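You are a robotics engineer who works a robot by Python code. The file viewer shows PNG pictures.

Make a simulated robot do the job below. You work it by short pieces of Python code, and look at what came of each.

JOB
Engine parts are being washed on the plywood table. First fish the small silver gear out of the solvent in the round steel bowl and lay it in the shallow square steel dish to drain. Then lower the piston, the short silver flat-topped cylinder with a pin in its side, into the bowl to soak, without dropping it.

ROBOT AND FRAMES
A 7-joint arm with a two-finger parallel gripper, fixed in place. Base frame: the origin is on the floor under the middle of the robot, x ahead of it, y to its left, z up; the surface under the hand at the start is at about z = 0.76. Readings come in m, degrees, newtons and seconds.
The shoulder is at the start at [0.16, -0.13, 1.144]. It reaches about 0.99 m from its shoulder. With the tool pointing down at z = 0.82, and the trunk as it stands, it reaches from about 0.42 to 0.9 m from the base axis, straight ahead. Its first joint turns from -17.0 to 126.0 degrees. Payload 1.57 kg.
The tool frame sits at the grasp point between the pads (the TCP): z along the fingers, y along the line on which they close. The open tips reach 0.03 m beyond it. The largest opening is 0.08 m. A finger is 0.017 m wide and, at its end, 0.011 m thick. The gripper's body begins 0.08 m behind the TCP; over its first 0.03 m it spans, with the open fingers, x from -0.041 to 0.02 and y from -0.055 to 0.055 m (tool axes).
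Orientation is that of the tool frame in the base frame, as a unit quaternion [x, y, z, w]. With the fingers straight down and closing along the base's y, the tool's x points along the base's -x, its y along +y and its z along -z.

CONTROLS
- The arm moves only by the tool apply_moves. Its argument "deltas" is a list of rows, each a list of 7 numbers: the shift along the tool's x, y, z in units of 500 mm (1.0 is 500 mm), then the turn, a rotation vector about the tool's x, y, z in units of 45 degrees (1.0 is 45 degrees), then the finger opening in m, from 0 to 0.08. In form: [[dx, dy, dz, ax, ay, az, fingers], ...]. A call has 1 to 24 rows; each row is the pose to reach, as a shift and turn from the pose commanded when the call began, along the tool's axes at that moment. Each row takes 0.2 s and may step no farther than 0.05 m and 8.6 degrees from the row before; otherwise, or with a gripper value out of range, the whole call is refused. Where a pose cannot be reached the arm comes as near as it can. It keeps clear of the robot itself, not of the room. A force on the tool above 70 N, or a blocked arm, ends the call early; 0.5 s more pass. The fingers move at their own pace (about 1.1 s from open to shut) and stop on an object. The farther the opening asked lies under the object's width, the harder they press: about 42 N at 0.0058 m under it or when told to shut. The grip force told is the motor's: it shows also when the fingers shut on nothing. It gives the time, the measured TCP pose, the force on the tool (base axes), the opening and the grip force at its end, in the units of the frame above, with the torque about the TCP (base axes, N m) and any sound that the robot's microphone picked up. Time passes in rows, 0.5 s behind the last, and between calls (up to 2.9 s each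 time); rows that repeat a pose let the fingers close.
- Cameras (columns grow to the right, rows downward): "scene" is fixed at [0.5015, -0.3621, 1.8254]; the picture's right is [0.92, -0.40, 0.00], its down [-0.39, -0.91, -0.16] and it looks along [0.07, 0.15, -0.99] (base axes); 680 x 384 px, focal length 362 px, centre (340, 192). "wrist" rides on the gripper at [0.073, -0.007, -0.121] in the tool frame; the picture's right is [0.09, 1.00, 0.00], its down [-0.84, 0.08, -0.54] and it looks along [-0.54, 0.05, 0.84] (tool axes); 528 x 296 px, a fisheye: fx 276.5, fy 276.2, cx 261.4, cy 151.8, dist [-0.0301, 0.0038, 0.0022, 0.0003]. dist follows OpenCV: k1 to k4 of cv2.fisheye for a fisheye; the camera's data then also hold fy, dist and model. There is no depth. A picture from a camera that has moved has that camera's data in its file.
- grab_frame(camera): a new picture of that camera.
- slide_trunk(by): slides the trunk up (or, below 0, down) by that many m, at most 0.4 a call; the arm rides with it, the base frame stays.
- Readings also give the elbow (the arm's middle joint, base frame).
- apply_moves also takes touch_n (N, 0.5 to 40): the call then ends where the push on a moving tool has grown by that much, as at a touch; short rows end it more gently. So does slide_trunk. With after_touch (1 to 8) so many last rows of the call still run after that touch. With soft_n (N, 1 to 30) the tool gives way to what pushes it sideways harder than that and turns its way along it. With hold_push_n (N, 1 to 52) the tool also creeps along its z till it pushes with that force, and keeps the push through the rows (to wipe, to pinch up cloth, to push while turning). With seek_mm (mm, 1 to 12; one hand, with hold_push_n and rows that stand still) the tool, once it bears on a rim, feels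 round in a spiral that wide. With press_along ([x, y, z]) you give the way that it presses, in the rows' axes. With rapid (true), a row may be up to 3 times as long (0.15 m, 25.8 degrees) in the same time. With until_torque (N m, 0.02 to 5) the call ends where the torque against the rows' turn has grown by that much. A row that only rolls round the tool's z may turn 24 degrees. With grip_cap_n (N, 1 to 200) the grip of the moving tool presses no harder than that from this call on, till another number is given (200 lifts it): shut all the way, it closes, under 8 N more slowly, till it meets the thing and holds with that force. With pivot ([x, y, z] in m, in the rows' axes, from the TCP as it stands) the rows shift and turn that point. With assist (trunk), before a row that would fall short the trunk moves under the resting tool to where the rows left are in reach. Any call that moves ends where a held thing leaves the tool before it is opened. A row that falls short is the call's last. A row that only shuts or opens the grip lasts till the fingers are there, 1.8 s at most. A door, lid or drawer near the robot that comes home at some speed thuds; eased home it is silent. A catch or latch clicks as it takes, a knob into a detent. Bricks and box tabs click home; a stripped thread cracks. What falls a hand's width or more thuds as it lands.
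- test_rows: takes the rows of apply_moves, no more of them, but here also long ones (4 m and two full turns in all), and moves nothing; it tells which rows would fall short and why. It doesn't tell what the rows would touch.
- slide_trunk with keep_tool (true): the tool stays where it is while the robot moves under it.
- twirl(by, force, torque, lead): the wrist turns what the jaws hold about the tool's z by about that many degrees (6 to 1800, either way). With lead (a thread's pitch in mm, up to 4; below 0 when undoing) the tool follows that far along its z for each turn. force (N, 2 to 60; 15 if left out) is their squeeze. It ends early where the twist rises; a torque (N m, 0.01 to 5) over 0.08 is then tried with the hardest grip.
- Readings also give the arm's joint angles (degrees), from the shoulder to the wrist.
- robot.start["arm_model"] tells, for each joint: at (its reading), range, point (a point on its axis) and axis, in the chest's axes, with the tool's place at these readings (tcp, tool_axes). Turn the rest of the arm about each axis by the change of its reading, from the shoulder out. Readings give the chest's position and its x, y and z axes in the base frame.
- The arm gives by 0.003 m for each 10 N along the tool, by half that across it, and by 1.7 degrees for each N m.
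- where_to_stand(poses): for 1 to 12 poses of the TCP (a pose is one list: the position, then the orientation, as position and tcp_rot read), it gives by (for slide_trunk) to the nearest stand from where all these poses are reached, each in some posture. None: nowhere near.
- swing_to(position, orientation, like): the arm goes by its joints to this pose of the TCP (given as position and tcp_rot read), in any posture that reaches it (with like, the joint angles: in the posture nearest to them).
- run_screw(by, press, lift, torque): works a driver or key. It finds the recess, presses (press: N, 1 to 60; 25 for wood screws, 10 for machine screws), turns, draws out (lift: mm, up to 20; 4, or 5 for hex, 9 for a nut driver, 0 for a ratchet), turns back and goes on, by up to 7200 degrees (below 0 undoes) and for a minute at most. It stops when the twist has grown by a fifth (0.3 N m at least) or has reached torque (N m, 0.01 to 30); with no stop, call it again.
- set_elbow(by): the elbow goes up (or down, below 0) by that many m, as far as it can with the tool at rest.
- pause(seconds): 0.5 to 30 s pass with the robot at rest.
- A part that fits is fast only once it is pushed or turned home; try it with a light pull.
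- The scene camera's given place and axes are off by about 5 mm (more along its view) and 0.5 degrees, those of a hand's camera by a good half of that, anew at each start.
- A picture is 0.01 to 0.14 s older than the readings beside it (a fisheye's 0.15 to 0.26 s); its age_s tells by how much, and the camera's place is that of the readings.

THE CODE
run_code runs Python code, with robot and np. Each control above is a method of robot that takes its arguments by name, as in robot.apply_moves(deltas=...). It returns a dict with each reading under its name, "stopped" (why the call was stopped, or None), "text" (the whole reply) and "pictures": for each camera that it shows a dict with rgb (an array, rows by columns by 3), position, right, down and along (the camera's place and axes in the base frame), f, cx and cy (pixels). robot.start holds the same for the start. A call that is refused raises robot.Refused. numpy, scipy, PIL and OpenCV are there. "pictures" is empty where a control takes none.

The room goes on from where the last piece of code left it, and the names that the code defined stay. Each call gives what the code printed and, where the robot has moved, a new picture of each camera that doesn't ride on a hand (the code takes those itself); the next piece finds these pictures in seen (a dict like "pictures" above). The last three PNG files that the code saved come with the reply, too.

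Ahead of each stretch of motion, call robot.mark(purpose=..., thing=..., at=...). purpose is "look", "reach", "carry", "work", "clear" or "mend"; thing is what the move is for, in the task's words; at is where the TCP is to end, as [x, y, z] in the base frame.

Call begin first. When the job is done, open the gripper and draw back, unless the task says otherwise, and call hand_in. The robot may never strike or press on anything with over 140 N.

Request:
begin()

```text
The code runs in /workdir/runs/start0.
t: 0.0
position: [0.7103, -0.0356, 1.0867]
tcp_rot: [0.001, 1.0, 0.001, 0.0]
ft_force: [1.0, -1.0, 0.3]
wrist_torque: [0.0, 0.04, 0.02]
finger_gap: 0.0802
gripper_force: 0.0
joint angles: [-12.7, 30.0, -4.1, 92.7, 2.4, 57.3, 7.8]
elbow: [0.3888, -0.0829, 1.4734]
trunk travel left (down, up): [-0.719, 0.071]
chest position: [0.1612, 0.0001, 1.1436]
chest axes: [[1.0, -0.0004, -0.0006], [0.0004, 1.0, -0.0003], [0.0006, 0.0003, 1.0]]
at 0 s; pictures: scene
```

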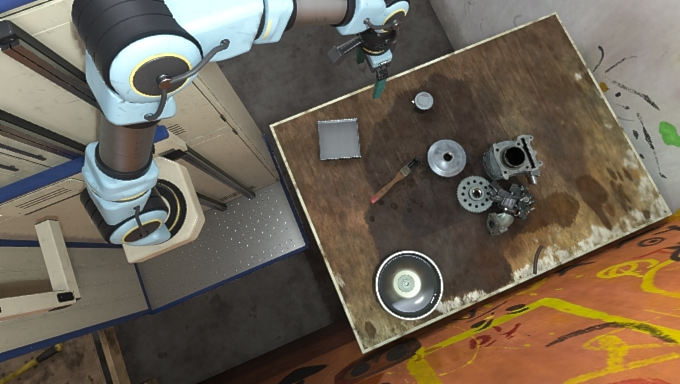

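```python
import numpy as np, cv2
from PIL import Image
print({k:v for k,v in robot.start.items() if k not in('pictures',)})
s=robot.start['pictures']['scene']
print({k:v for k,v in s.items() if k!='rgb'})
def crop(p,x0,y0,x1,y1,k,name):
    im=Image.fromarray(p['rgb'] if isinstance(p,dict) else p).crop((x0,y0,x1,y1)); im=im.resize((im.width*k,im.height*k),Image.BICUBIC); im.save(name)
crop(s,260,0,680,384,3,'a.png')
w=robot.grab_frame(camera='wrist')
print(w['text'])
w=w['pictures']['wrist']
print({k:v for k,v in w.items() if k!='rgb'})
crop(w,0,0,528,296,2,'w.png')
```

```text
{'stopped': None, 'text': 't: 0.0\nposition: [0.7103, -0.0356, 1.0867]\ntcp_rot: [0.001, 1.0, 0.001, 0.0]\nft_force: [1.0, -1.0, 0.3]\nwrist_torque: [0.0, 0.04, 0.02]\nfinger_gap: 0.0802\ngripper_force: 0.0\njoint angles: [-12.7, 30.0, -4.1, 92.7, 2.4, 57.3, 7.8]\nelbow: [0.3888, -0.0829, 1.4734]\ntrunk travel left (down, up): [-0.719, 0.071]\nchest position: [0.1612, 0.0001, 1.1436]\nchest axes: [[1.0, -0.0004, -0.0006], [0.0004, 1.0, -0.0003], [0.0006, 0.0003, 1.0]]', 't': 0.0, 'position': [0.7103, -0.0356, 1.0867], 'tcp_rot': [0.001, 1.0, 0.001, 0.0], 'ft_force': [1.0, -1.0, 0.3], 'wrist_torque': [0.0, 0.04, 0.02], 'finger_gap': 0.0802, 'gripper_force': 0.0, 'joint angles': [-12.7, 30.0, -4.1, 92.7, 2.4, 57.3, 7.8], 'elbow': [0.3888, -0.0829, 1.4734], 'trunk travel left (down, up)': [-0.719, 0.071], 'chest position': [0.1612, 0.0001, 1.1436], 'chest axes': [[1.0, -0.0004, -0.0006], [0.0004, 1.0, -0.0003], [0.0006, 0.0003, 1.0]], 'arm_model': {'at': [-12.67, 30.0, -4.1, 92.74, 2.41, 57.33, 7.85], 'range': [[-15.0, 124.0], [-18.0, 155.0], [-147.0, 147.0], [2.0, 147.0], [-164.0, 164.0], [-115.0, 115.0], [-172.0, 172.0]], 'point': [[-0.0006, -0.1303, -0.0996], [-0.0007, -0.1303, 0.0004], [0.0582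, -0.1171, 0.1051], [0.2292, -0.0816, 0.3299], [0.3452, -0.064, 0.3012], [0.5478, -0.0362, 0.1702], [0.5479, -0.0362, 0.1002]], 'axis': [[0.0006, 0.0003, -1.0], [-0.2193, 0.9757, 0.0002], [0.4874, 0.1094, 0.8663], [-0.1583, 0.9868, -0.0355], [0.8344, 0.1144, -0.5392], [-0.1359, 0.9907, -0.0001], [0.0007, 0.0, -1.0]], 'slides': [False, False, False, False, False, False, False], 'tcp': [0.548, -0.0362, -0.0548], 'tool_axes': [[-1.0, 0.0007, -0.0007], [0.0007, 1.0, 0.0], [0.0007, 0.0, -1.0]]}}
{'position': array([ 0.5015, -0.3621,  1.8254]), 'right': array([ 0.9179, -0.3969,  0.    ]), 'down': array([-0.3915, -0.9054, -0.1642]), 'along': array([ 0.0652,  0.1507, -0.9864]), 'f': 362.5, 'cx': 340.0, 'cy': 192.0, 'age_s': 0.085}
taken
{'position': array([ 0.6361, -0.0427,  1.2088]), 'right': array([-9.140e-02,  9.958e-01, -4.000e-04]), 'down': array([0.8369, 0.077 , 0.5419]), 'along': array([ 0.5397,  0.0492, -0.8404]), 'f': 276.5, 'cx': 261.4, 'cy': 151.8, 'fy': 276.2, 'dist': array([-0.0301,  0.0038,  0.0022,  0.0003]), 'model': 'fisheye', 'age_s': 0.215}
at 0 s; pictures: a.png, w.png
```

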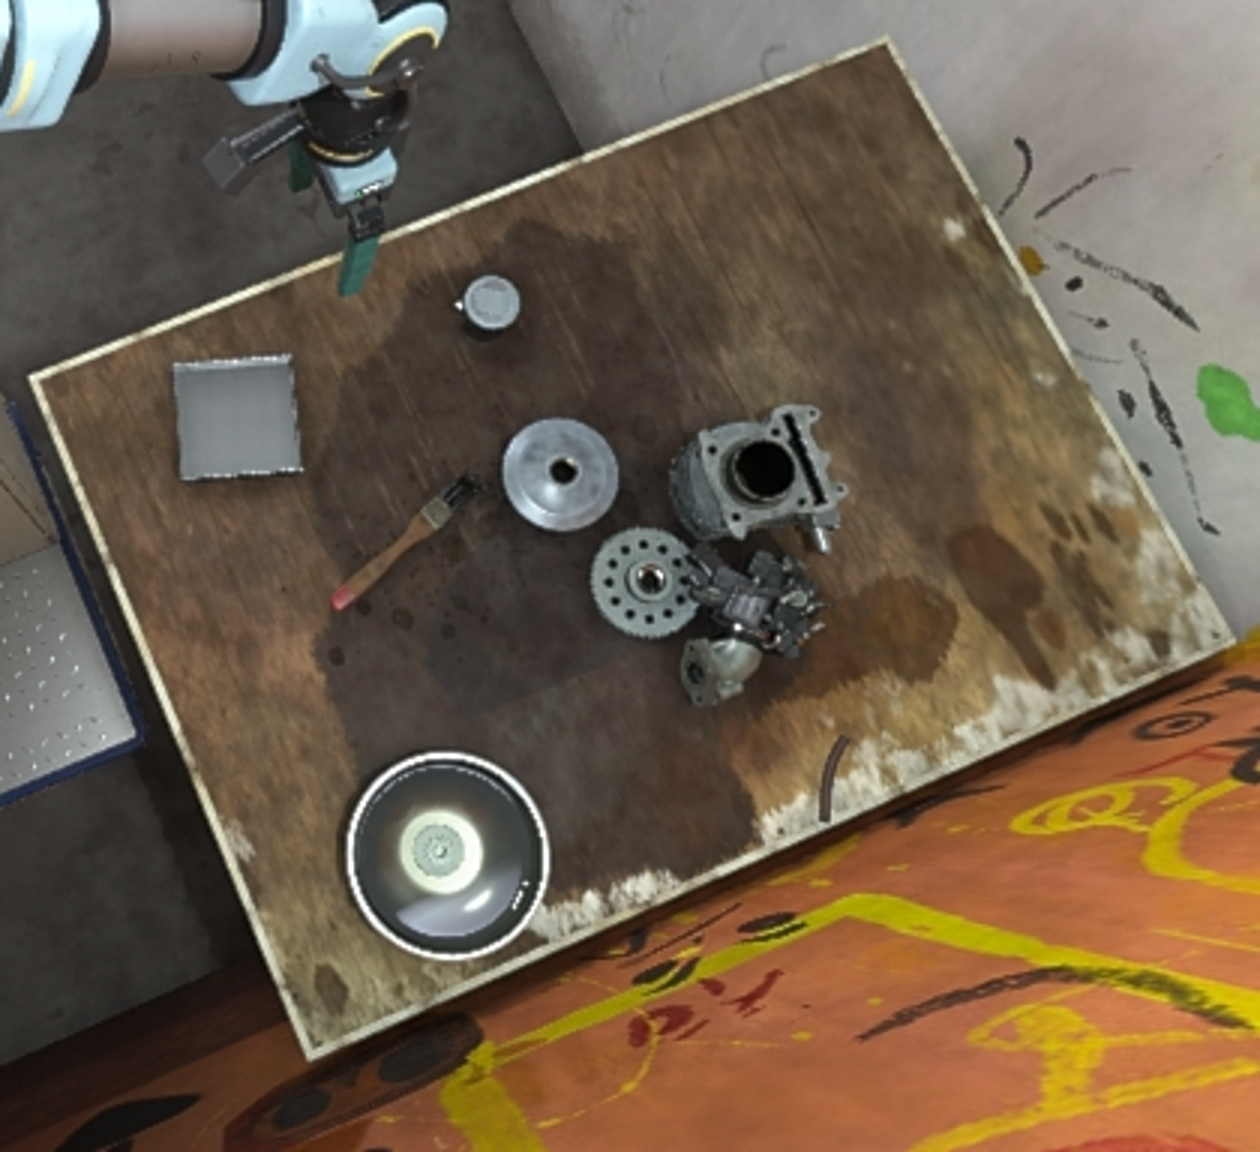

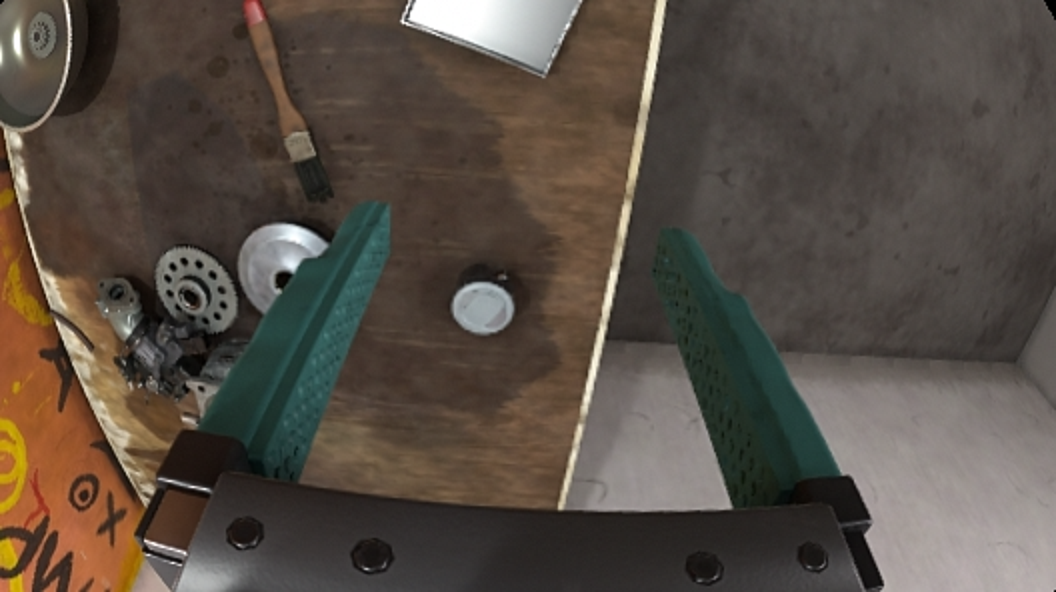

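```python
from scipy.spatial.transform import Rotation as Rot
def ray(p,u,v):
    if p.get('model')=='fisheye':
        K=np.array([[p['f'],0,p['cx']],[0,p['fy'],p['cy']],[0,0,1.]])
        x,y=cv2.fisheye.undistortPoints(np.array([[[u,v]]],float),K,np.array(p['dist'],float))[0,0]
    else:
        x,y=(u-p['cx'])/p['f'],(v-p['cy'])/p['f']
    d=x*np.array(p['right'])+y*np.array(p['down'])+np.array(p['along'])
    return np.array(p['position']),d/np.linalg.norm(d)
def onz(p,u,v,z):
    o,d=ray(p,u,v); return o+d*(z-o[2])/d[2]
def proj(p,X):
    X=np.atleast_2d(X)-p['position']
    c=np.stack([X@p['right'],X@p['down'],X@p['along']],1)
    if p.get('model')=='fisheye':
        r=np.hypot(c[:,0],c[:,1]); th=np.arctan2(r,c[:,2]); k=p['dist']
        td=th*(1+k[0]*th**2+k[1]*th**4+k[2]*th**6+k[3]*th**8)
        return np.stack([p['cx']+p['f']*td*c[:,0]/r,p['cy']+p['fy']*td*c[:,1]/r],1)
    return np.stack([p['cx']+p['f']*c[:,0]/c[:,2],p['cy']+p['f']*c[:,1]/c[:,2]],1)
def tri(*rs):
    A=np.zeros((3,3));b=np.zeros(3)
    for o,d in rs:
        M=np.eye(3)-np.outer(d,d);A+=M;b+=M@o
    X=np.linalg.solve(A,b)
    return X,[np.linalg.norm(np.cross(X-o,d)) for o,d in rs]
def mont(items,name):
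    ims=[]
    for p,x0,y0,x1,y1,k in items:
        im=Image.fromarray(p['rgb']).crop((x0,y0,x1,y1)); ims.append(im.resize((im.width*k,im.height*k),Image.BICUBIC))
    M=Image.new('RGB',(sum(i.width for i in ims),max(i.height for i in ims)));x=0
    for i in ims: M.paste(i,(x,0));x+=i.width
    M.save(name)
w0=w;s0=s
mont([(s,365,240,455,330,8),(w,0,0,70,90,8)],'a.png')
mont([(s,400,80,445,125,12),(w,215,120,270,175,10)],'b.png')
mont([(s,310,110,370,170,10),(w,190,0,300,60,6)],'c.png')
print('gear',tri(ray(s,406.5,283.5),ray(w,20.5,17.5)))
print('piston',tri(ray(s,424,101),ray(w,241.5,154)))
for uv in [(270,125.5),(556,12.5),(363,354),(672,214)]: print(onz(s,*uv,0.76))
```

```text
gear (array([ 0.63693491, -0.51357609,  0.79180162]), [np.float64(8.645411315010724e-05), np.float64(8.645411314990521e-05)])
piston (array([ 0.90858944, -0.05262731,  0.79914567]), [np.float64(0.001549430350460527), np.float64(0.001549430350460597)])
[0.45667968 0.07623246 0.76      ]
[1.45025842 0.06464193 0.76      ]
[ 0.44970598 -0.64268273  0.76      ]
[ 1.44472818 -0.64840584  0.76      ]
at 0 s; pictures: a.png, b.png, c.png
```

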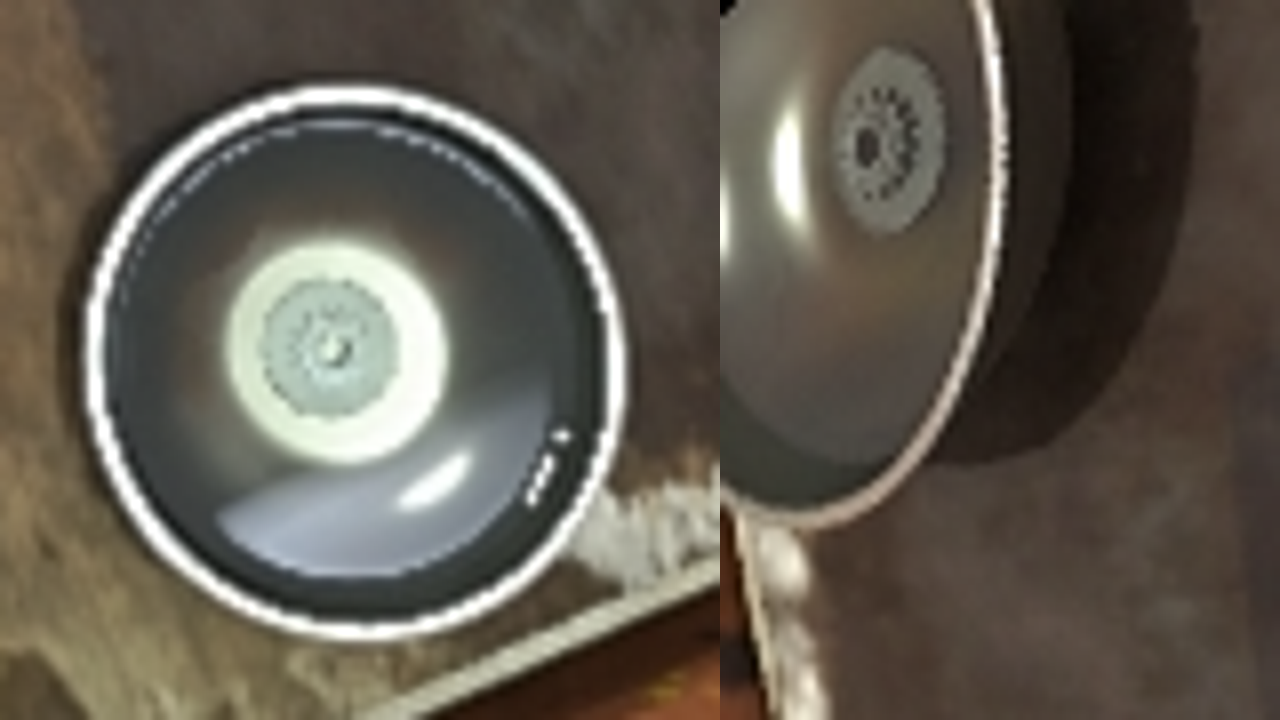

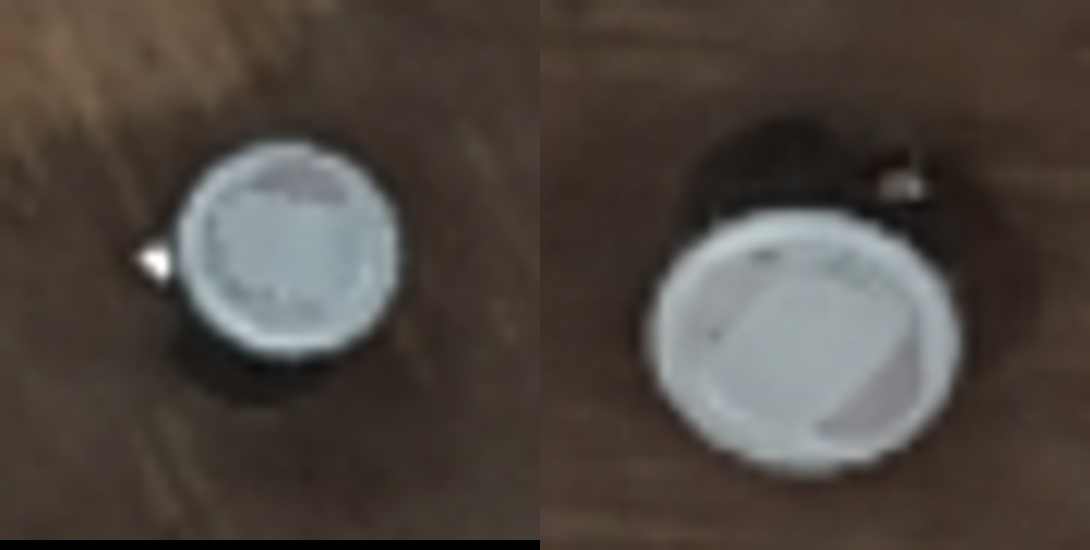

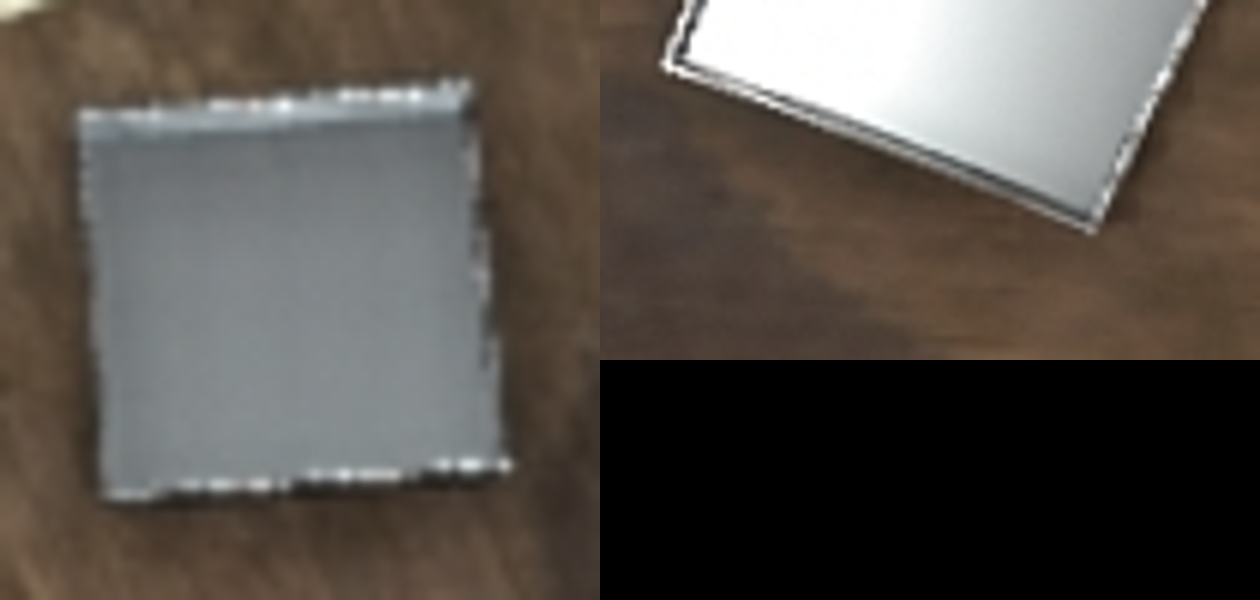

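```python
from scipy.optimize import least_squares
np.set_printoptions(precision=4,suppress=True)
print('gear',tri(ray(s,406.25,283.5),ray(w,21.25,17.6)))
print('pist',tri(ray(s,400+289/12,80+249/12),ray(w,215+(804-540)/10,120+341/10)))
print('pin',tri(ray(s,400+153/12,80+262/12),ray(w,215+(903-540)/10,120+185/10)))
print('dishA',tri(ray(s,310+51.2,110+46.4),ray(w,190+64/6,68/6)))
print('dishB',tri(ray(s,310+47.0,110+8.1),ray(w,190+496/6,233/6)))
print('brush tip',tri(ray(s,260+340/3,598/3),ray(w,253/2,11/2)))
print('biggear',tri(ray(s,260+650/3,578/3),ray(w,191/2,299/2)))
for z in (0.76,0.775):
    C=np.array([onz(s,310+a/10,110+b/10,z) for a,b in [(78,110),(470,81),(512,464),(102,500)]]);print(C,C.mean(0),np.linalg.norm(C-np.roll(C,1,0),axis=1))
rs=[(365+a/8,240+b/8) for a,b in [(93,360),(345,93),(618,370),(360,632),(168,175),(535,170),(545,550),(170,550)]]
rw=[((a-720)/8,b/8) for a,b in [(983,10),(1000,150),(990,280),(950,410),(880,498),(800,520),(730,503)]]
def res(q): return [np.linalg.norm(onz(p,*uv,q[2])[:2]-q[:2])-q[3] for p,L in((s,rs),(w,rw)) for uv in L]
r=least_squares(res,[0.63,-0.51,0.83,0.09]);print(r.x,r.fun)
for z in (0.76,0.77,0.78):
    print(z,onz(s,406.25,283.5,z),np.linalg.norm(onz(s,365+261/8,283.5,z)-onz(s,365+400/8,283.5,z)),'floor',onz(s,365+337/8,240+352/8,z),np.linalg.norm(onz(s,365+227/8,283.5,z)-onz(s,365+447/8,283.5,z)))
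print(np.linalg.norm(onz(s,400+179/12,100.7,.8)-onz(s,400+400/12,100.7,.8)),np.linalg.norm(onz(w,215+10.8,154,.8)-onz(w,215+42.1,154,.8)))
def Rz(yaw): # tool down, yaw about base z
    return Rot.from_euler('z',yaw,degrees=True)*Rot.from_quat([0,1,0,0])
for yaw in (0,-20,-40,-60):
    q=list(Rz(yaw).as_quat())
    print(yaw,robot.where_to_stand(poses=[[0.64,-0.515,0.79]+q,[0.64,-0.515,0.95]+q,[0.62,-0.06,0.79]+q,[0.908,-0.053,0.795]+q,[0.908,-0.053,0.92]+q])['text'])
```

```text
gear (array([ 0.6371, -0.5137,  0.7893]), [np.float64(0.00040015546106267433), np.float64(0.00040015546106271217)])
pist (array([ 0.9084, -0.0526,  0.8003]), [np.float64(0.0018870487248355467), np.float64(0.001887048724835685)])
pin (array([ 0.881 , -0.0378,  0.7883]), [np.float64(0.0009660523358874518), np.float64(0.0009660523358874844)])
dishA (array([ 0.6675, -0.131 ,  0.7906]), [np.float64(0.0017728687626956982), np.float64(0.0017728687626953929)])
dishB (array([ 0.7028, -0.0204,  0.7975]), [np.float64(0.0015151260880502204), np.float64(0.001515126088050301)])
brush tip (array([ 0.6516, -0.2607,  0.7782]), [np.float64(0.00015088284790444527), np.float64(0.00015088284790456852)])
biggear (array([ 0.9331, -0.3628,  0.7873]), [np.float64(0.00029832364688943364), np.float64(0.00029832364688960777)])
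[[ 0.5971  0.0313  0.76  ]
 [ 0.7118 -0.0081  0.76  ]
 [ 0.6743 -0.1245  0.76  ]
 [ 0.5559 -0.0855  0.76  ]] [ 0.6348 -0.0467  0.76  ] [0.1239 0.1212 0.1223 0.1246]
[[ 0.5958  0.0257  0.775 ]
 [ 0.7088 -0.013   0.775 ]
 [ 0.6718 -0.1278  0.775 ]
 [ 0.5551 -0.0894  0.775 ]] [ 0.6329 -0.0511  0.775 ] [0.1221 0.1195 0.1206 0.1228]
[ 0.6379 -0.5141  0.8312  0.0873] [ 0.0005 -0.     -0.0003  0.     -0.0013  0.0002 -0.0013  0.001  -0.0004
 -0.0003  0.0002  0.0009  0.0007 -0.0007  0.0008]
0.76 [ 0.6405 -0.518   0.76  ] 0.049683994280492104 floor [ 0.6422 -0.5202  0.76  ] 0.07863653771013146
0.77 [ 0.6392 -0.5165  0.77  ] 0.04921765305390596 floor [ 0.6409 -0.5187  0.77  ] 0.07789844368244109
0.78 [ 0.6379 -0.515   0.78  ] 0.04875131182731978 floor [ 0.6396 -0.5173  0.78  ] 0.07716034965475072
0.05512636936634022 0.05573689674653192
0 by: None
-20 by: None
-40 by: None
-60 by: None
at 0 s; pictures: scene
```

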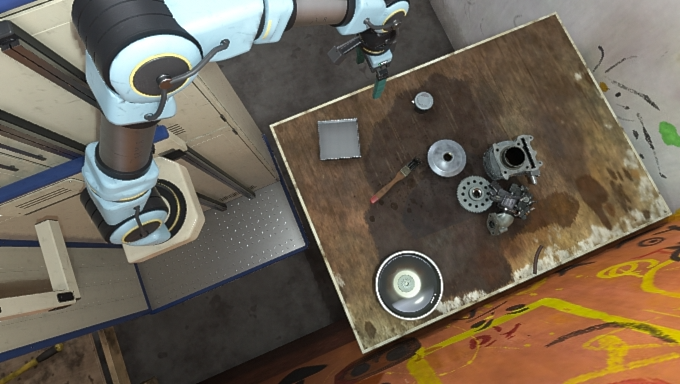

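```python
for P in ([0.64,-0.515,0.79],[0.64,-0.515,0.95],[0.63,-0.055,0.79],[0.63,-0.055,0.92],[0.908,-0.053,0.795],[0.908,-0.053,0.81],[0.908,-0.053,0.92]):
    print(P,[robot.where_to_stand(poses=[P+list(Rz(y).as_quat())])['text'] for y in (0,-30,30)])
```

```text
[0.64, -0.515, 0.79] ['by: -0.1', 'by: -0.1', 'by: -0.1']
[0.64, -0.515, 0.95] ['by: 0.0', 'by: 0.0', 'by: 0.0']
[0.63, -0.055, 0.79] ['by: 0.0', 'by: 0.0', 'by: 0.0']
[0.63, -0.055, 0.92] ['by: 0.0', 'by: 0.0', 'by: 0.0']
[0.908, -0.053, 0.795] ['by: None', 'by: None', 'by: None']
[0.908, -0.053, 0.81] ['by: None', 'by: None', 'by: None']
[0.908, -0.053, 0.92] ['by: None', 'by: None', 'by: None']
at 0 s; pictures: scene
```

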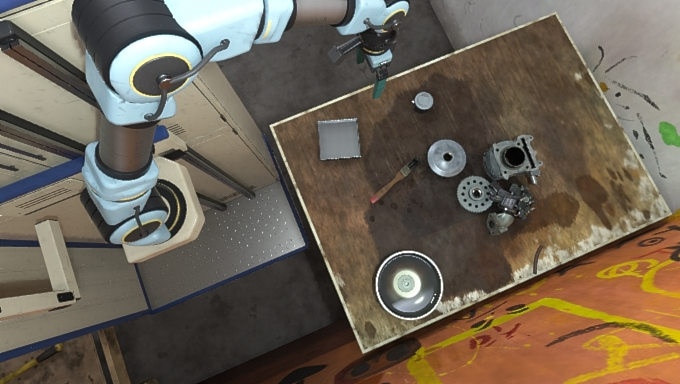

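```python
from scipy.spatial.transform import Slerp
def Ry(yaw,tilt=0): # fingers lean outward (along yaw heading) by tilt
    return Rot.from_euler('z',yaw,degrees=True)*Rot.from_euler('y',-tilt,degrees=True)*Rot.from_quat([0,1,0,0])
print(Ry(0,10).as_matrix())
cur={'p':np.array(robot.start['position']),'R':Rot.from_quat(robot.start['tcp_rot']),'g':0.08}
def upd(r):
    cur['p']=np.array(r['position']);cur['R']=Rot.from_quat(r['tcp_rot']);return r
def rounded(pts,rad):
    pts=[np.array(p,float) for p in pts];out=[pts[0]]
    for i in range(1,len(pts)-1):
        a,b,c=pts[i-1:i+2];la,lc=np.linalg.norm(a-b),np.linalg.norm(c-b)
        ra=min(rad,la*(1 if i==1 else .5));rc=min(rad,lc*(1 if i==len(pts)-2 else .5))
        A=b+(a-b)/la*ra;C=b+(c-b)/lc*rc
        for t in np.linspace(0,1,15): out.append((1-t)**2*A+2*t*(1-t)*b+t*t*C)
    out.append(pts[-1]);return np.array(out)
def plan(way,R=None,g=None,step=0.04,rad=0.06,rspan=(0,1),gspan=(0,1),n=None):
    P=rounded([cur['p']]+list(way),rad);S=np.r_[0,np.cumsum(np.linalg.norm(np.diff(P,axis=0),axis=1))]
    R=cur['R'] if R is None else R; g=cur['g'] if g is None else g
    if n is None: n=min(24,int(np.ceil(S[-1]/step))+3)
    v=np.minimum(1,np.minimum((np.arange(n)+1)/3,(n-np.arange(n))/4));f=np.cumsum(v)/v.sum()
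    rv=(cur['R'].inv()*R).as_rotvec(degrees=True);rows=[]
    for x in f:
        p=np.array([np.interp(x*S[-1],S,P[:,k]) for k in range(3)])
        a=np.clip((x-rspan[0])/(rspan[1]-rspan[0]),0,1);b=np.clip((x-gspan[0])/(gspan[1]-gspan[0]),0,1)
        rows.append([float(t) for t in [*(cur['R'].inv().apply(p-cur['p'])/0.5),*(rv*a/45),min(0.08,cur['g']+(g-cur['g'])*b)]])
    return rows
def go(rows,**k):
    r=robot.apply_moves(deltas=rows,**k);cur['g']=rows[-1][6];upd(r);print(r['text']);return r
def wrist(): return robot.grab_frame(camera='wrist')['pictures']['wrist']
rows=plan([[0.639,-0.516,0.97],[0.639,-0.516,0.89]],Ry(-20),0.064,rad=0.08)
print(len(rows),robot.test_rows(deltas=rows)['text'])
print(robot.test_rows(deltas=plan([[0.639,-0.516,0.97],[0.639,-0.516,0.79]],Ry(-20),0.064))['text'])
for t in (6,9,12,15):
    print(t,robot.test_rows(deltas=plan([[0.90,-0.053,0.90],[0.908,-0.053,0.795]],Ry(-20,t)))['text'])
    q=list(Ry(-20,t).as_quat())
    print(robot.where_to_stand(poses=[[0.908,-0.053,0.795]+q,[0.90,-0.053,0.9]+q])['text'],robot.where_to_stand(poses=[[0.639,-0.516,0.8]+q])['text'])
```

```text
[[-0.9848  0.      0.1736]
 [ 0.      1.      0.    ]
 [-0.1736  0.     -0.9848]]
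17 every row is in reach
every row is in reach
6 every row is in reach
by: None by: 0.0
9 every row is in reach
by: -0.1 by: 0.0
12 every row is in reach
by: 0.0 by: 0.0
15 every row is in reach
by: 0.0 by: 0.0
at 0 s; pictures: scene
```

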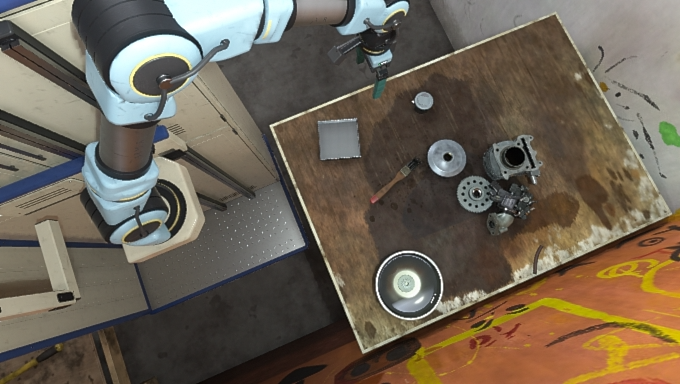

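```python
robot.mark(purpose='reach',thing='small silver gear',at=[0.639,-0.516,0.89])
r=go(rows)
w1=wrist();crop(w1,0,0,528,296,2,'w.png');crop(w1,190,60,340,190,7,'a.png')
```

```text
t: 4.6
position: [0.637, -0.5166, 0.8934]
tcp_rot: [0.171, 0.985, -0.003, 0.0]
ft_force: [-0.5, -0.2, -0.4]
wrist_torque: [-0.01, 0.01, -0.03]
finger_gap: 0.0638
gripper_force: 0.0
joint angles: [37.1, 52.7, -2.9, 85.2, 3.0, 41.9, -21.3]
elbow: [0.4371, -0.3368, 1.3574]
joints allow a turn about the tool's z of: [230.0, -190.0]
trunk travel left (down, up): [-0.719, 0.071]
chest position: [0.1606, -0.0007, 1.1441]
chest axes: [[1.0, 0.0, -0.0005], [0.0, 1.0, 0.0003], [0.0005, -0.0003, 1.0]]
at 5 s; pictures: scene, w.png, a.png
```

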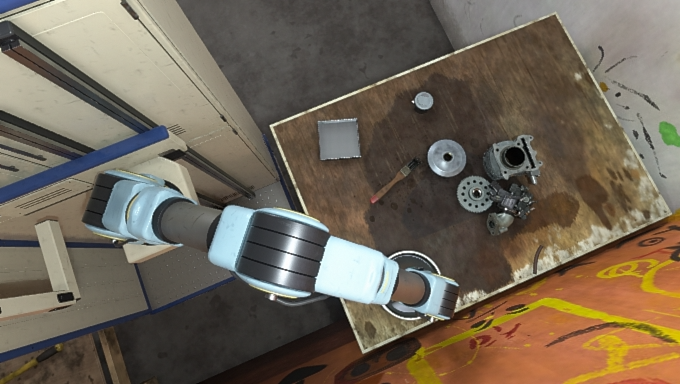

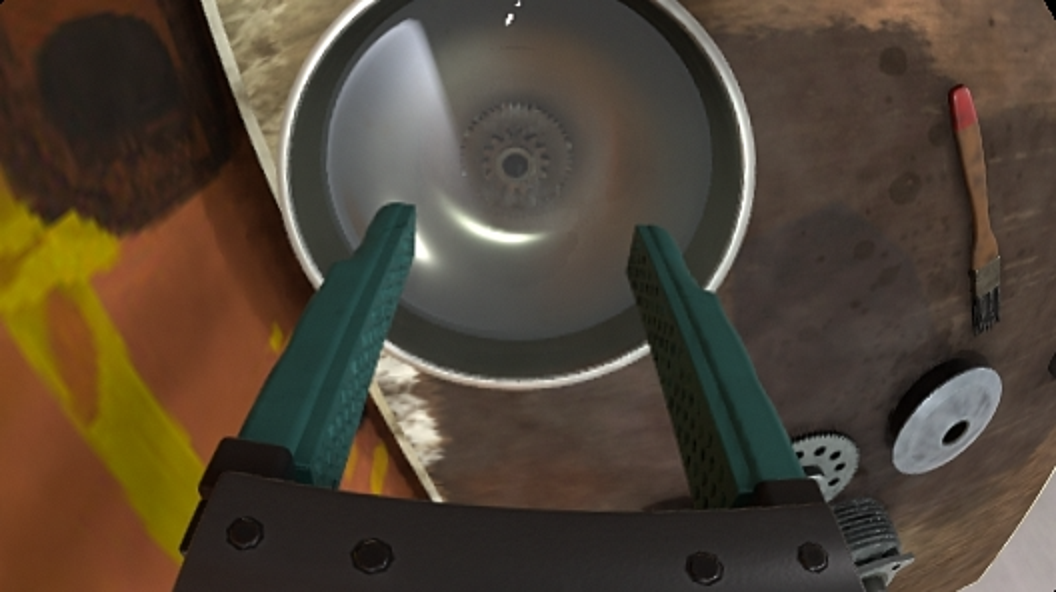

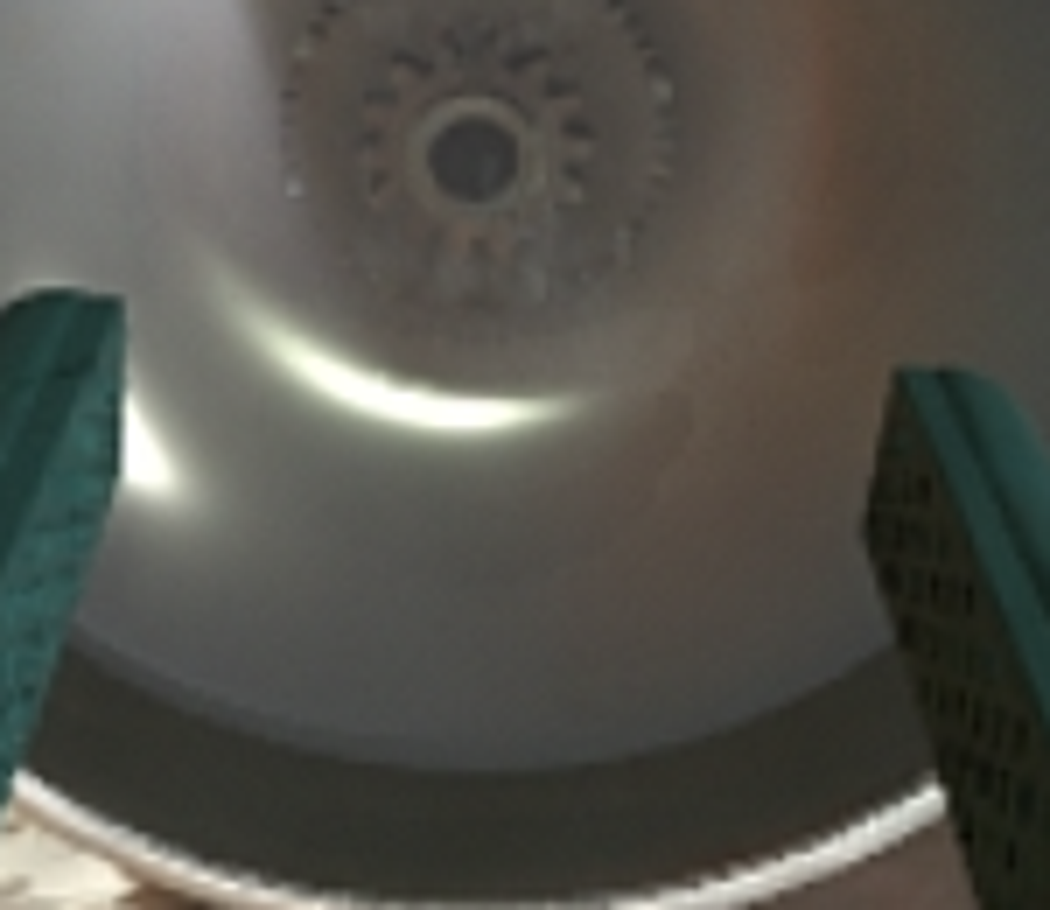

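```python
def wavg(n=4):
    L=[wrist() for _ in range(n)];p=dict(L[-1]);p['rgb']=np.mean([l['rgb'] for l in L],0).round().astype(np.uint8);return p
w1b=wavg();print(w1['position'],w1b['position'],w1['along'],w1b['along'])
def enh(p,x0,y0,x1,y1,k,name):
    a=p['rgb'][y0:y1,x0:x1].astype(float);lo,hi=np.percentile(a,[0.5,92]);a=np.clip((a-lo)/(hi-lo)*255,0,255).astype(np.uint8)
    crop(a,0,0,x1-x0,y1-y0,k,name)
enh(w1b,218,40,298,120,12,'a.png')
print('hole',tri(ray(w1,190+473/7,60+157/7),ray(w0,(867-720)/8,147/8)),tri(ray(w1,190+473/7,60+157/7),ray(s,365+335/8,240+350/8)))
print('brush',tri(ray(w1,961/2,106/2),ray(w0,253/2,11/2)),tri(ray(w1,961/2,106/2),ray(s,260+340/3,598/3)))
print('pulley',tri(ray(w1,956/2,432/2),ray(s,260+564/3,470/3)))
rw1=[(a/2,b/2) for a,b in [(286,160),(310,55),(355,5),(675,5),(730,85),(750,175),(730,258),(630,358),(520,384),(420,363),(305,255)]]
for sets in ([(w1,rw1),(w0,rw)],[(w1,rw1),(s,rs)]):
    r_=least_squares(lambda q:[np.linalg.norm(onz(p,*uv,q[2])[:2]-q[:2])-q[3] for p,L in sets for uv in L],[0.63,-0.51,0.83,0.09]);print(r_.x,np.abs(r_.fun).max())
for z in (0.765,0.77,0.775,0.78,0.785,0.79):
    print(z,onz(w1,190+473/7,60+157/7,z),onz(w1,258.5,79,z),np.linalg.norm(onz(w1,230,79,z)-onz(w1,287,79,z)))
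```

```text
[ 0.5653 -0.4991  1.0147] [ 0.5653 -0.4991  1.0147] [ 0.5242 -0.1417 -0.8398] [ 0.5242 -0.1417 -0.8398]
hole (array([ 0.6371, -0.5227,  0.7901]), [np.float64(0.00036362711439765383), np.float64(0.0003636271143978007)]) (array([ 0.641 , -0.5208,  0.7736]), [np.float64(0.003579094431501007), np.float64(0.00357909443150116)])
brush (array([ 0.6523, -0.2671,  0.7657]), [np.float64(0.0001131666320095742), np.float64(0.0001131666320095784)]) (array([ 0.655 , -0.2587,  0.7568]), [np.float64(0.0005202188771213127), np.float64(0.000520218877121567)])
pulley (array([ 0.9025, -0.2346,  0.7947]), [np.float64(0.000977719122824994), np.float64(0.0009777191228250337)])
[ 0.6369 -0.522   0.8259  0.09  ] 0.001669332750095412
[ 0.6364 -0.5189  0.8293  0.088 ] 0.005232289626325229
0.765 [ 0.6447 -0.5252  0.765 ] [ 0.6416 -0.5235  0.765 ] 0.05372969695180526
0.77 [ 0.6431 -0.5247  0.77  ] [ 0.64  -0.523  0.77 ] 0.0526538119507679
0.775 [ 0.6415 -0.5242  0.775 ] [ 0.6385 -0.5225  0.775 ] 0.05157792694973059
0.78 [ 0.6399 -0.5237  0.78  ] [ 0.637 -0.522  0.78 ] 0.050502041948693226
0.785 [ 0.6383 -0.5231  0.785 ] [ 0.6355 -0.5215  0.785 ] 0.04942615694765586
0.79 [ 0.6367 -0.5226  0.79  ] [ 0.6339 -0.5211  0.79  ] 0.048350271946618444
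at 5 s; pictures: a.png
```

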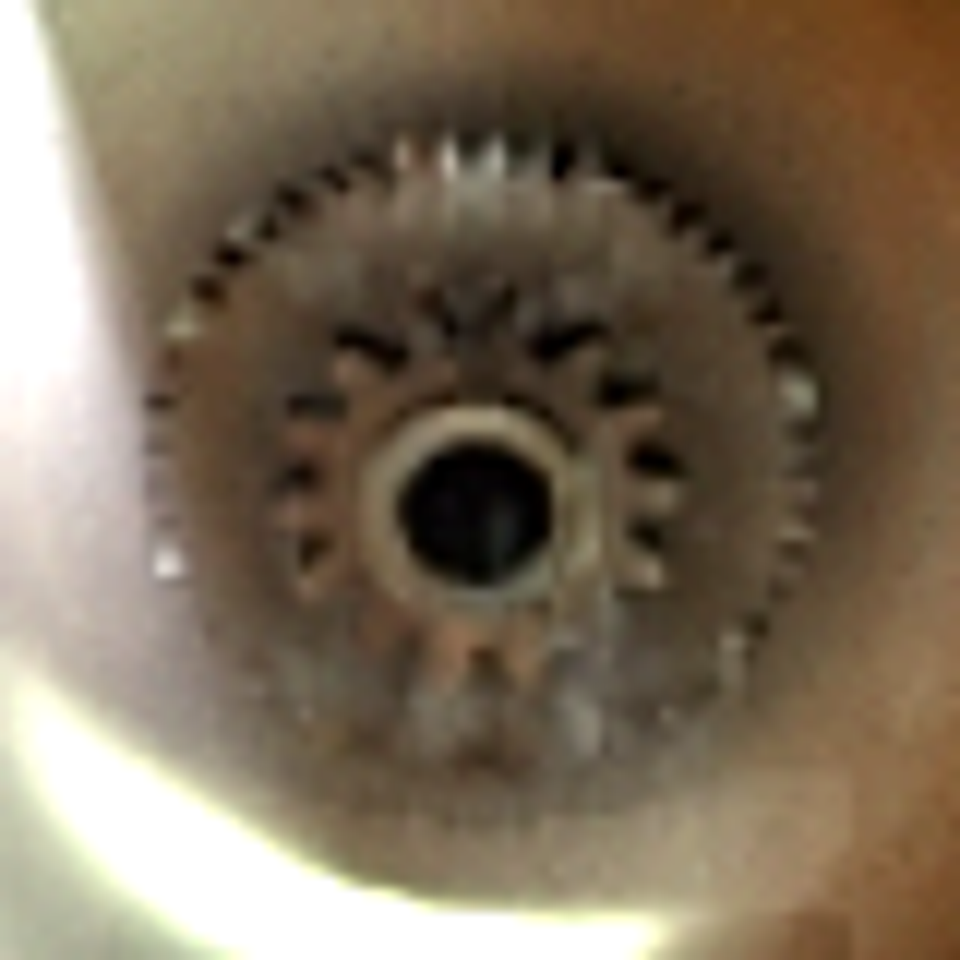

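```python
def toolpt(x): return cur['p']+cur['R'].apply(x)
print(proj(w1,np.array([toolpt([a,b,0.03]) for a in (0.0085,-0.0085) for b in (-0.0319,0.0319)])))
print([(190+a/7,60+b/7) for a,b in [(124,297),(897,368),(120,465),(864,530)]])
robot.mark(purpose='reach',thing='small silver gear',at=[0.640,-0.523,0.795])
r=go(plan([[0.640,-0.523,0.825]],Ry(-20),0.064,step=0.025))
w2=wavg();crop(w2,0,0,528,296,2,'w.png');enh(w2,195,55,330,165,8,'a.png')
```

```text
[[212.6242 101.9982]
 [318.1069 111.0412]
 [212.3608 127.0074]
 [313.1717 135.1879]]
[(207.71428571428572, 102.42857142857143), (318.1428571428571, 112.57142857142857), (207.14285714285714, 126.42857142857143), (313.42857142857144, 135.71428571428572)]
t: 6.2
position: [0.6401, -0.5231, 0.8246]
tcp_rot: [0.175, 0.984, 0.001, 0.002]
ft_force: [-0.3, -0.6, 0.3]
wrist_torque: [-0.01, -0.04, -0.02]
finger_gap: 0.0638
gripper_force: 0.1
joint angles: [38.0, 60.6, -2.2, 81.5, 3.4, 37.8, -21.5]
elbow: [0.4514, -0.3599, 1.3076]
joints allow a turn about the tool's z of: [230.0, -190.0]
trunk travel left (down, up): [-0.719, 0.071]
chest position: [0.1607, -0.0007, 1.1441]
chest axes: [[1.0, 0.0, -0.0006], [0.0, 1.0, 0.0004], [0.0006, -0.0004, 1.0]]
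at 6 s; pictures: scene, w.png, a.png
```

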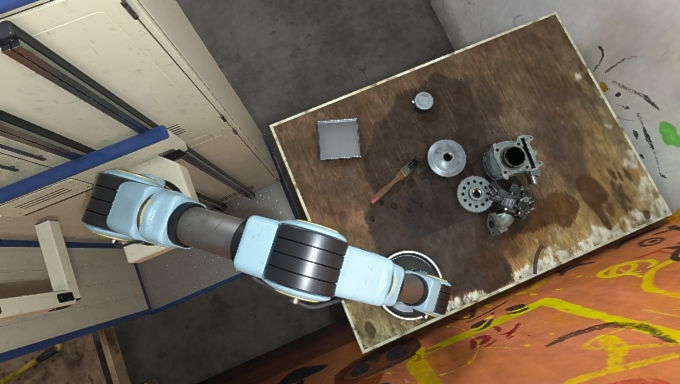

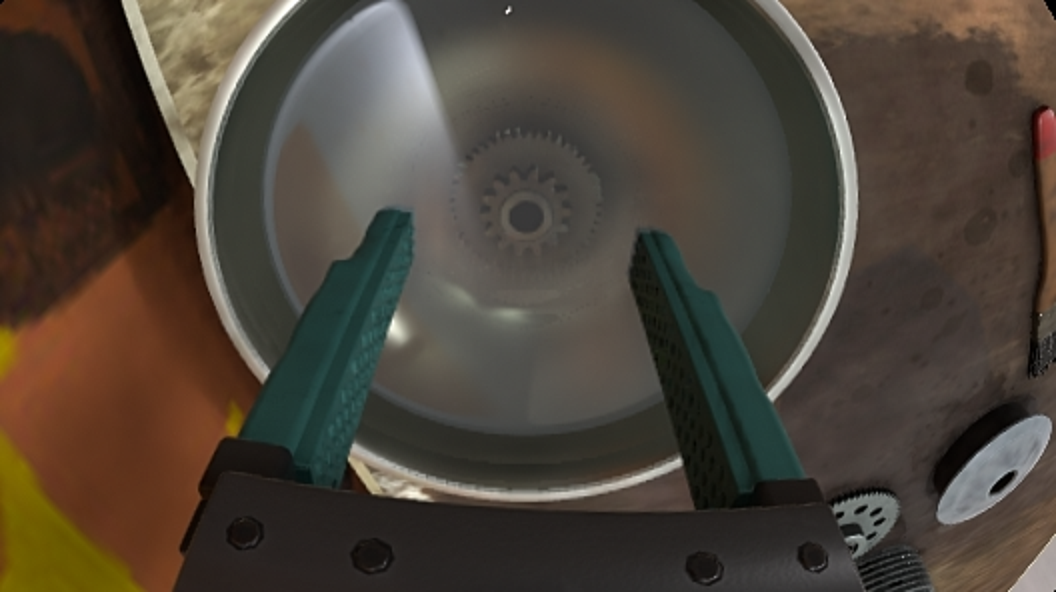

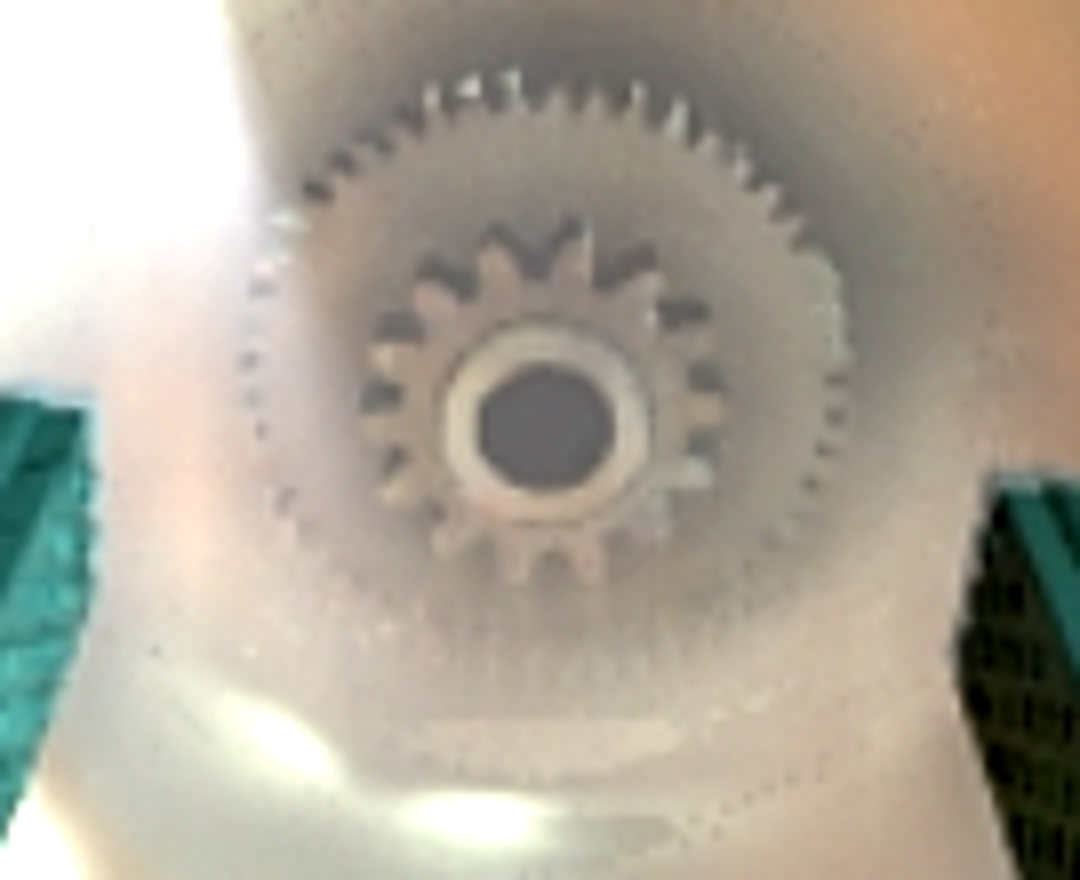

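```python
h2=(195+546/8,55+426/8);h1=(218+476/12,40+513/12)
print(tri(ray(w2,*h2),ray(w1b,*h1)))
for z in (0.76,0.765,0.77,0.775,0.78,0.785):
    pts=np.array([onz(w2,195+a/8,55+b/8,z) for a,b in [(240,360),(252,290),(305,190),(370,135),(560,88),(680,120),(780,200),(838,290),(853,385),(820,490),(275,500),(253,432)]])
    f=least_squares(lambda q:np.linalg.norm(pts[:,:2]-q[:2],axis=1)-q[2],[.64,-.52,.025]).x
    pts=np.array([onz(w1b,218+a/12,40+b/12,z) for a,b in [(145,405),(190,285),(275,200),(490,150),(690,205),(770,295),(820,400),(820,530),(760,640),(155,570),(290,725)]])
    f1=least_squares(lambda q:np.linalg.norm(pts[:,:2]-q[:2],axis=1)-q[2],[.64,-.52,.025]).x
    print(z,onz(w2,*h2,z),f,f1)
rw2=[(a/2,b/2) for a,b in [(203,200),(222,95),(280,8),(785,8),(835,105),(850,210),(828,315),(775,400),(660,472),(530,497),(400,473),(255,370),(215,285)]]
r_=least_squares(lambda q:[np.linalg.norm(onz(p,*uv,q[2])[:2]-q[:2])-q[3] for p,L in [(w1,rw1),(w2,rw2)] for uv in L],[0.63,-0.51,0.83,0.09]);print(r_.x,np.abs(r_.fun).max())
```

```text
(array([ 0.635 , -0.5209,  0.7963]), [np.float64(0.001075339204118899), np.float64(0.00107533920411891)])
0.76 [ 0.6506 -0.5236  0.76  ] [ 0.6463 -0.5226  0.0278] [ 0.6432 -0.5245  0.0274]
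0.765 [ 0.6485 -0.5231  0.765 ] [ 0.6443 -0.5221  0.027 ] [ 0.6417 -0.524   0.0269]
0.77 [ 0.6463 -0.5225  0.77  ] [ 0.6423 -0.5216  0.0263] [ 0.6401 -0.5235  0.0264]
0.775 [ 0.6442 -0.522   0.775 ] [ 0.6402 -0.5211  0.0255] [ 0.6386 -0.523   0.0258]
0.78 [ 0.642  -0.5215  0.78  ] [ 0.6382 -0.5206  0.0248] [ 0.6371 -0.5225  0.0253]
0.785 [ 0.6398 -0.521   0.785 ] [ 0.6361 -0.5201  0.0241] [ 0.6355 -0.522   0.0248]
[ 0.6371 -0.5207  0.8276  0.0889] 0.0032515821076605916
at 6 s; pictures: none, as the robot has not moved
```

```python
def rowto(p,R,g): return [float(t) for t in [*(cur['R'].inv().apply(np.array(p)-cur['p'])/0.5),*((cur['R'].inv()*R).as_rotvec(degrees=True)/45),g]]
robot.mark(purpose='reach',thing='small silver gear',at=[0.641,-0.5212,0.794])
zs=[0.820,0.815,0.810,0.806,0.803,0.801]+list(np.arange(0.7995,0.7915,-0.0012))
r=go([rowto([0.641,-0.5212,z],Ry(-20),0.060) for z in zs],touch_n=3)
w3=wavg();crop(w3,0,0,528,296,2,'w.png');enh(w3,195,65,330,175,8,'a.png')
```

```text
t: 9.6
position: [0.643, -0.5218, 0.7945]
tcp_rot: [0.175, 0.985, 0.002, -0.003]
ft_force: [0.0, -0.6, -0.1]
wrist_torque: [0.0, -0.01, -0.02]
finger_gap: 0.0602
gripper_force: 0.1
joint angles: [37.8, 64.2, -2.2, 79.5, 3.3, 36.8, -21.2]
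elbow: [0.4576, -0.3632, 1.2806]
joints allow a turn about the tool's z of: [230.0, -190.0]
trunk travel left (down, up): [-0.719, 0.071]
chest position: [0.1607, -0.0007, 1.1441]
chest axes: [[1.0, 0.0, -0.0006], [0.0, 1.0, 0.0004], [0.0006, -0.0004, 1.0]]
stopped in row 13: the force on the tool changed by as much as was asked; the commanded pose now lies on the row's line, as far along as the tool got
at 10 s; pictures: scene, w.png, a.png
```

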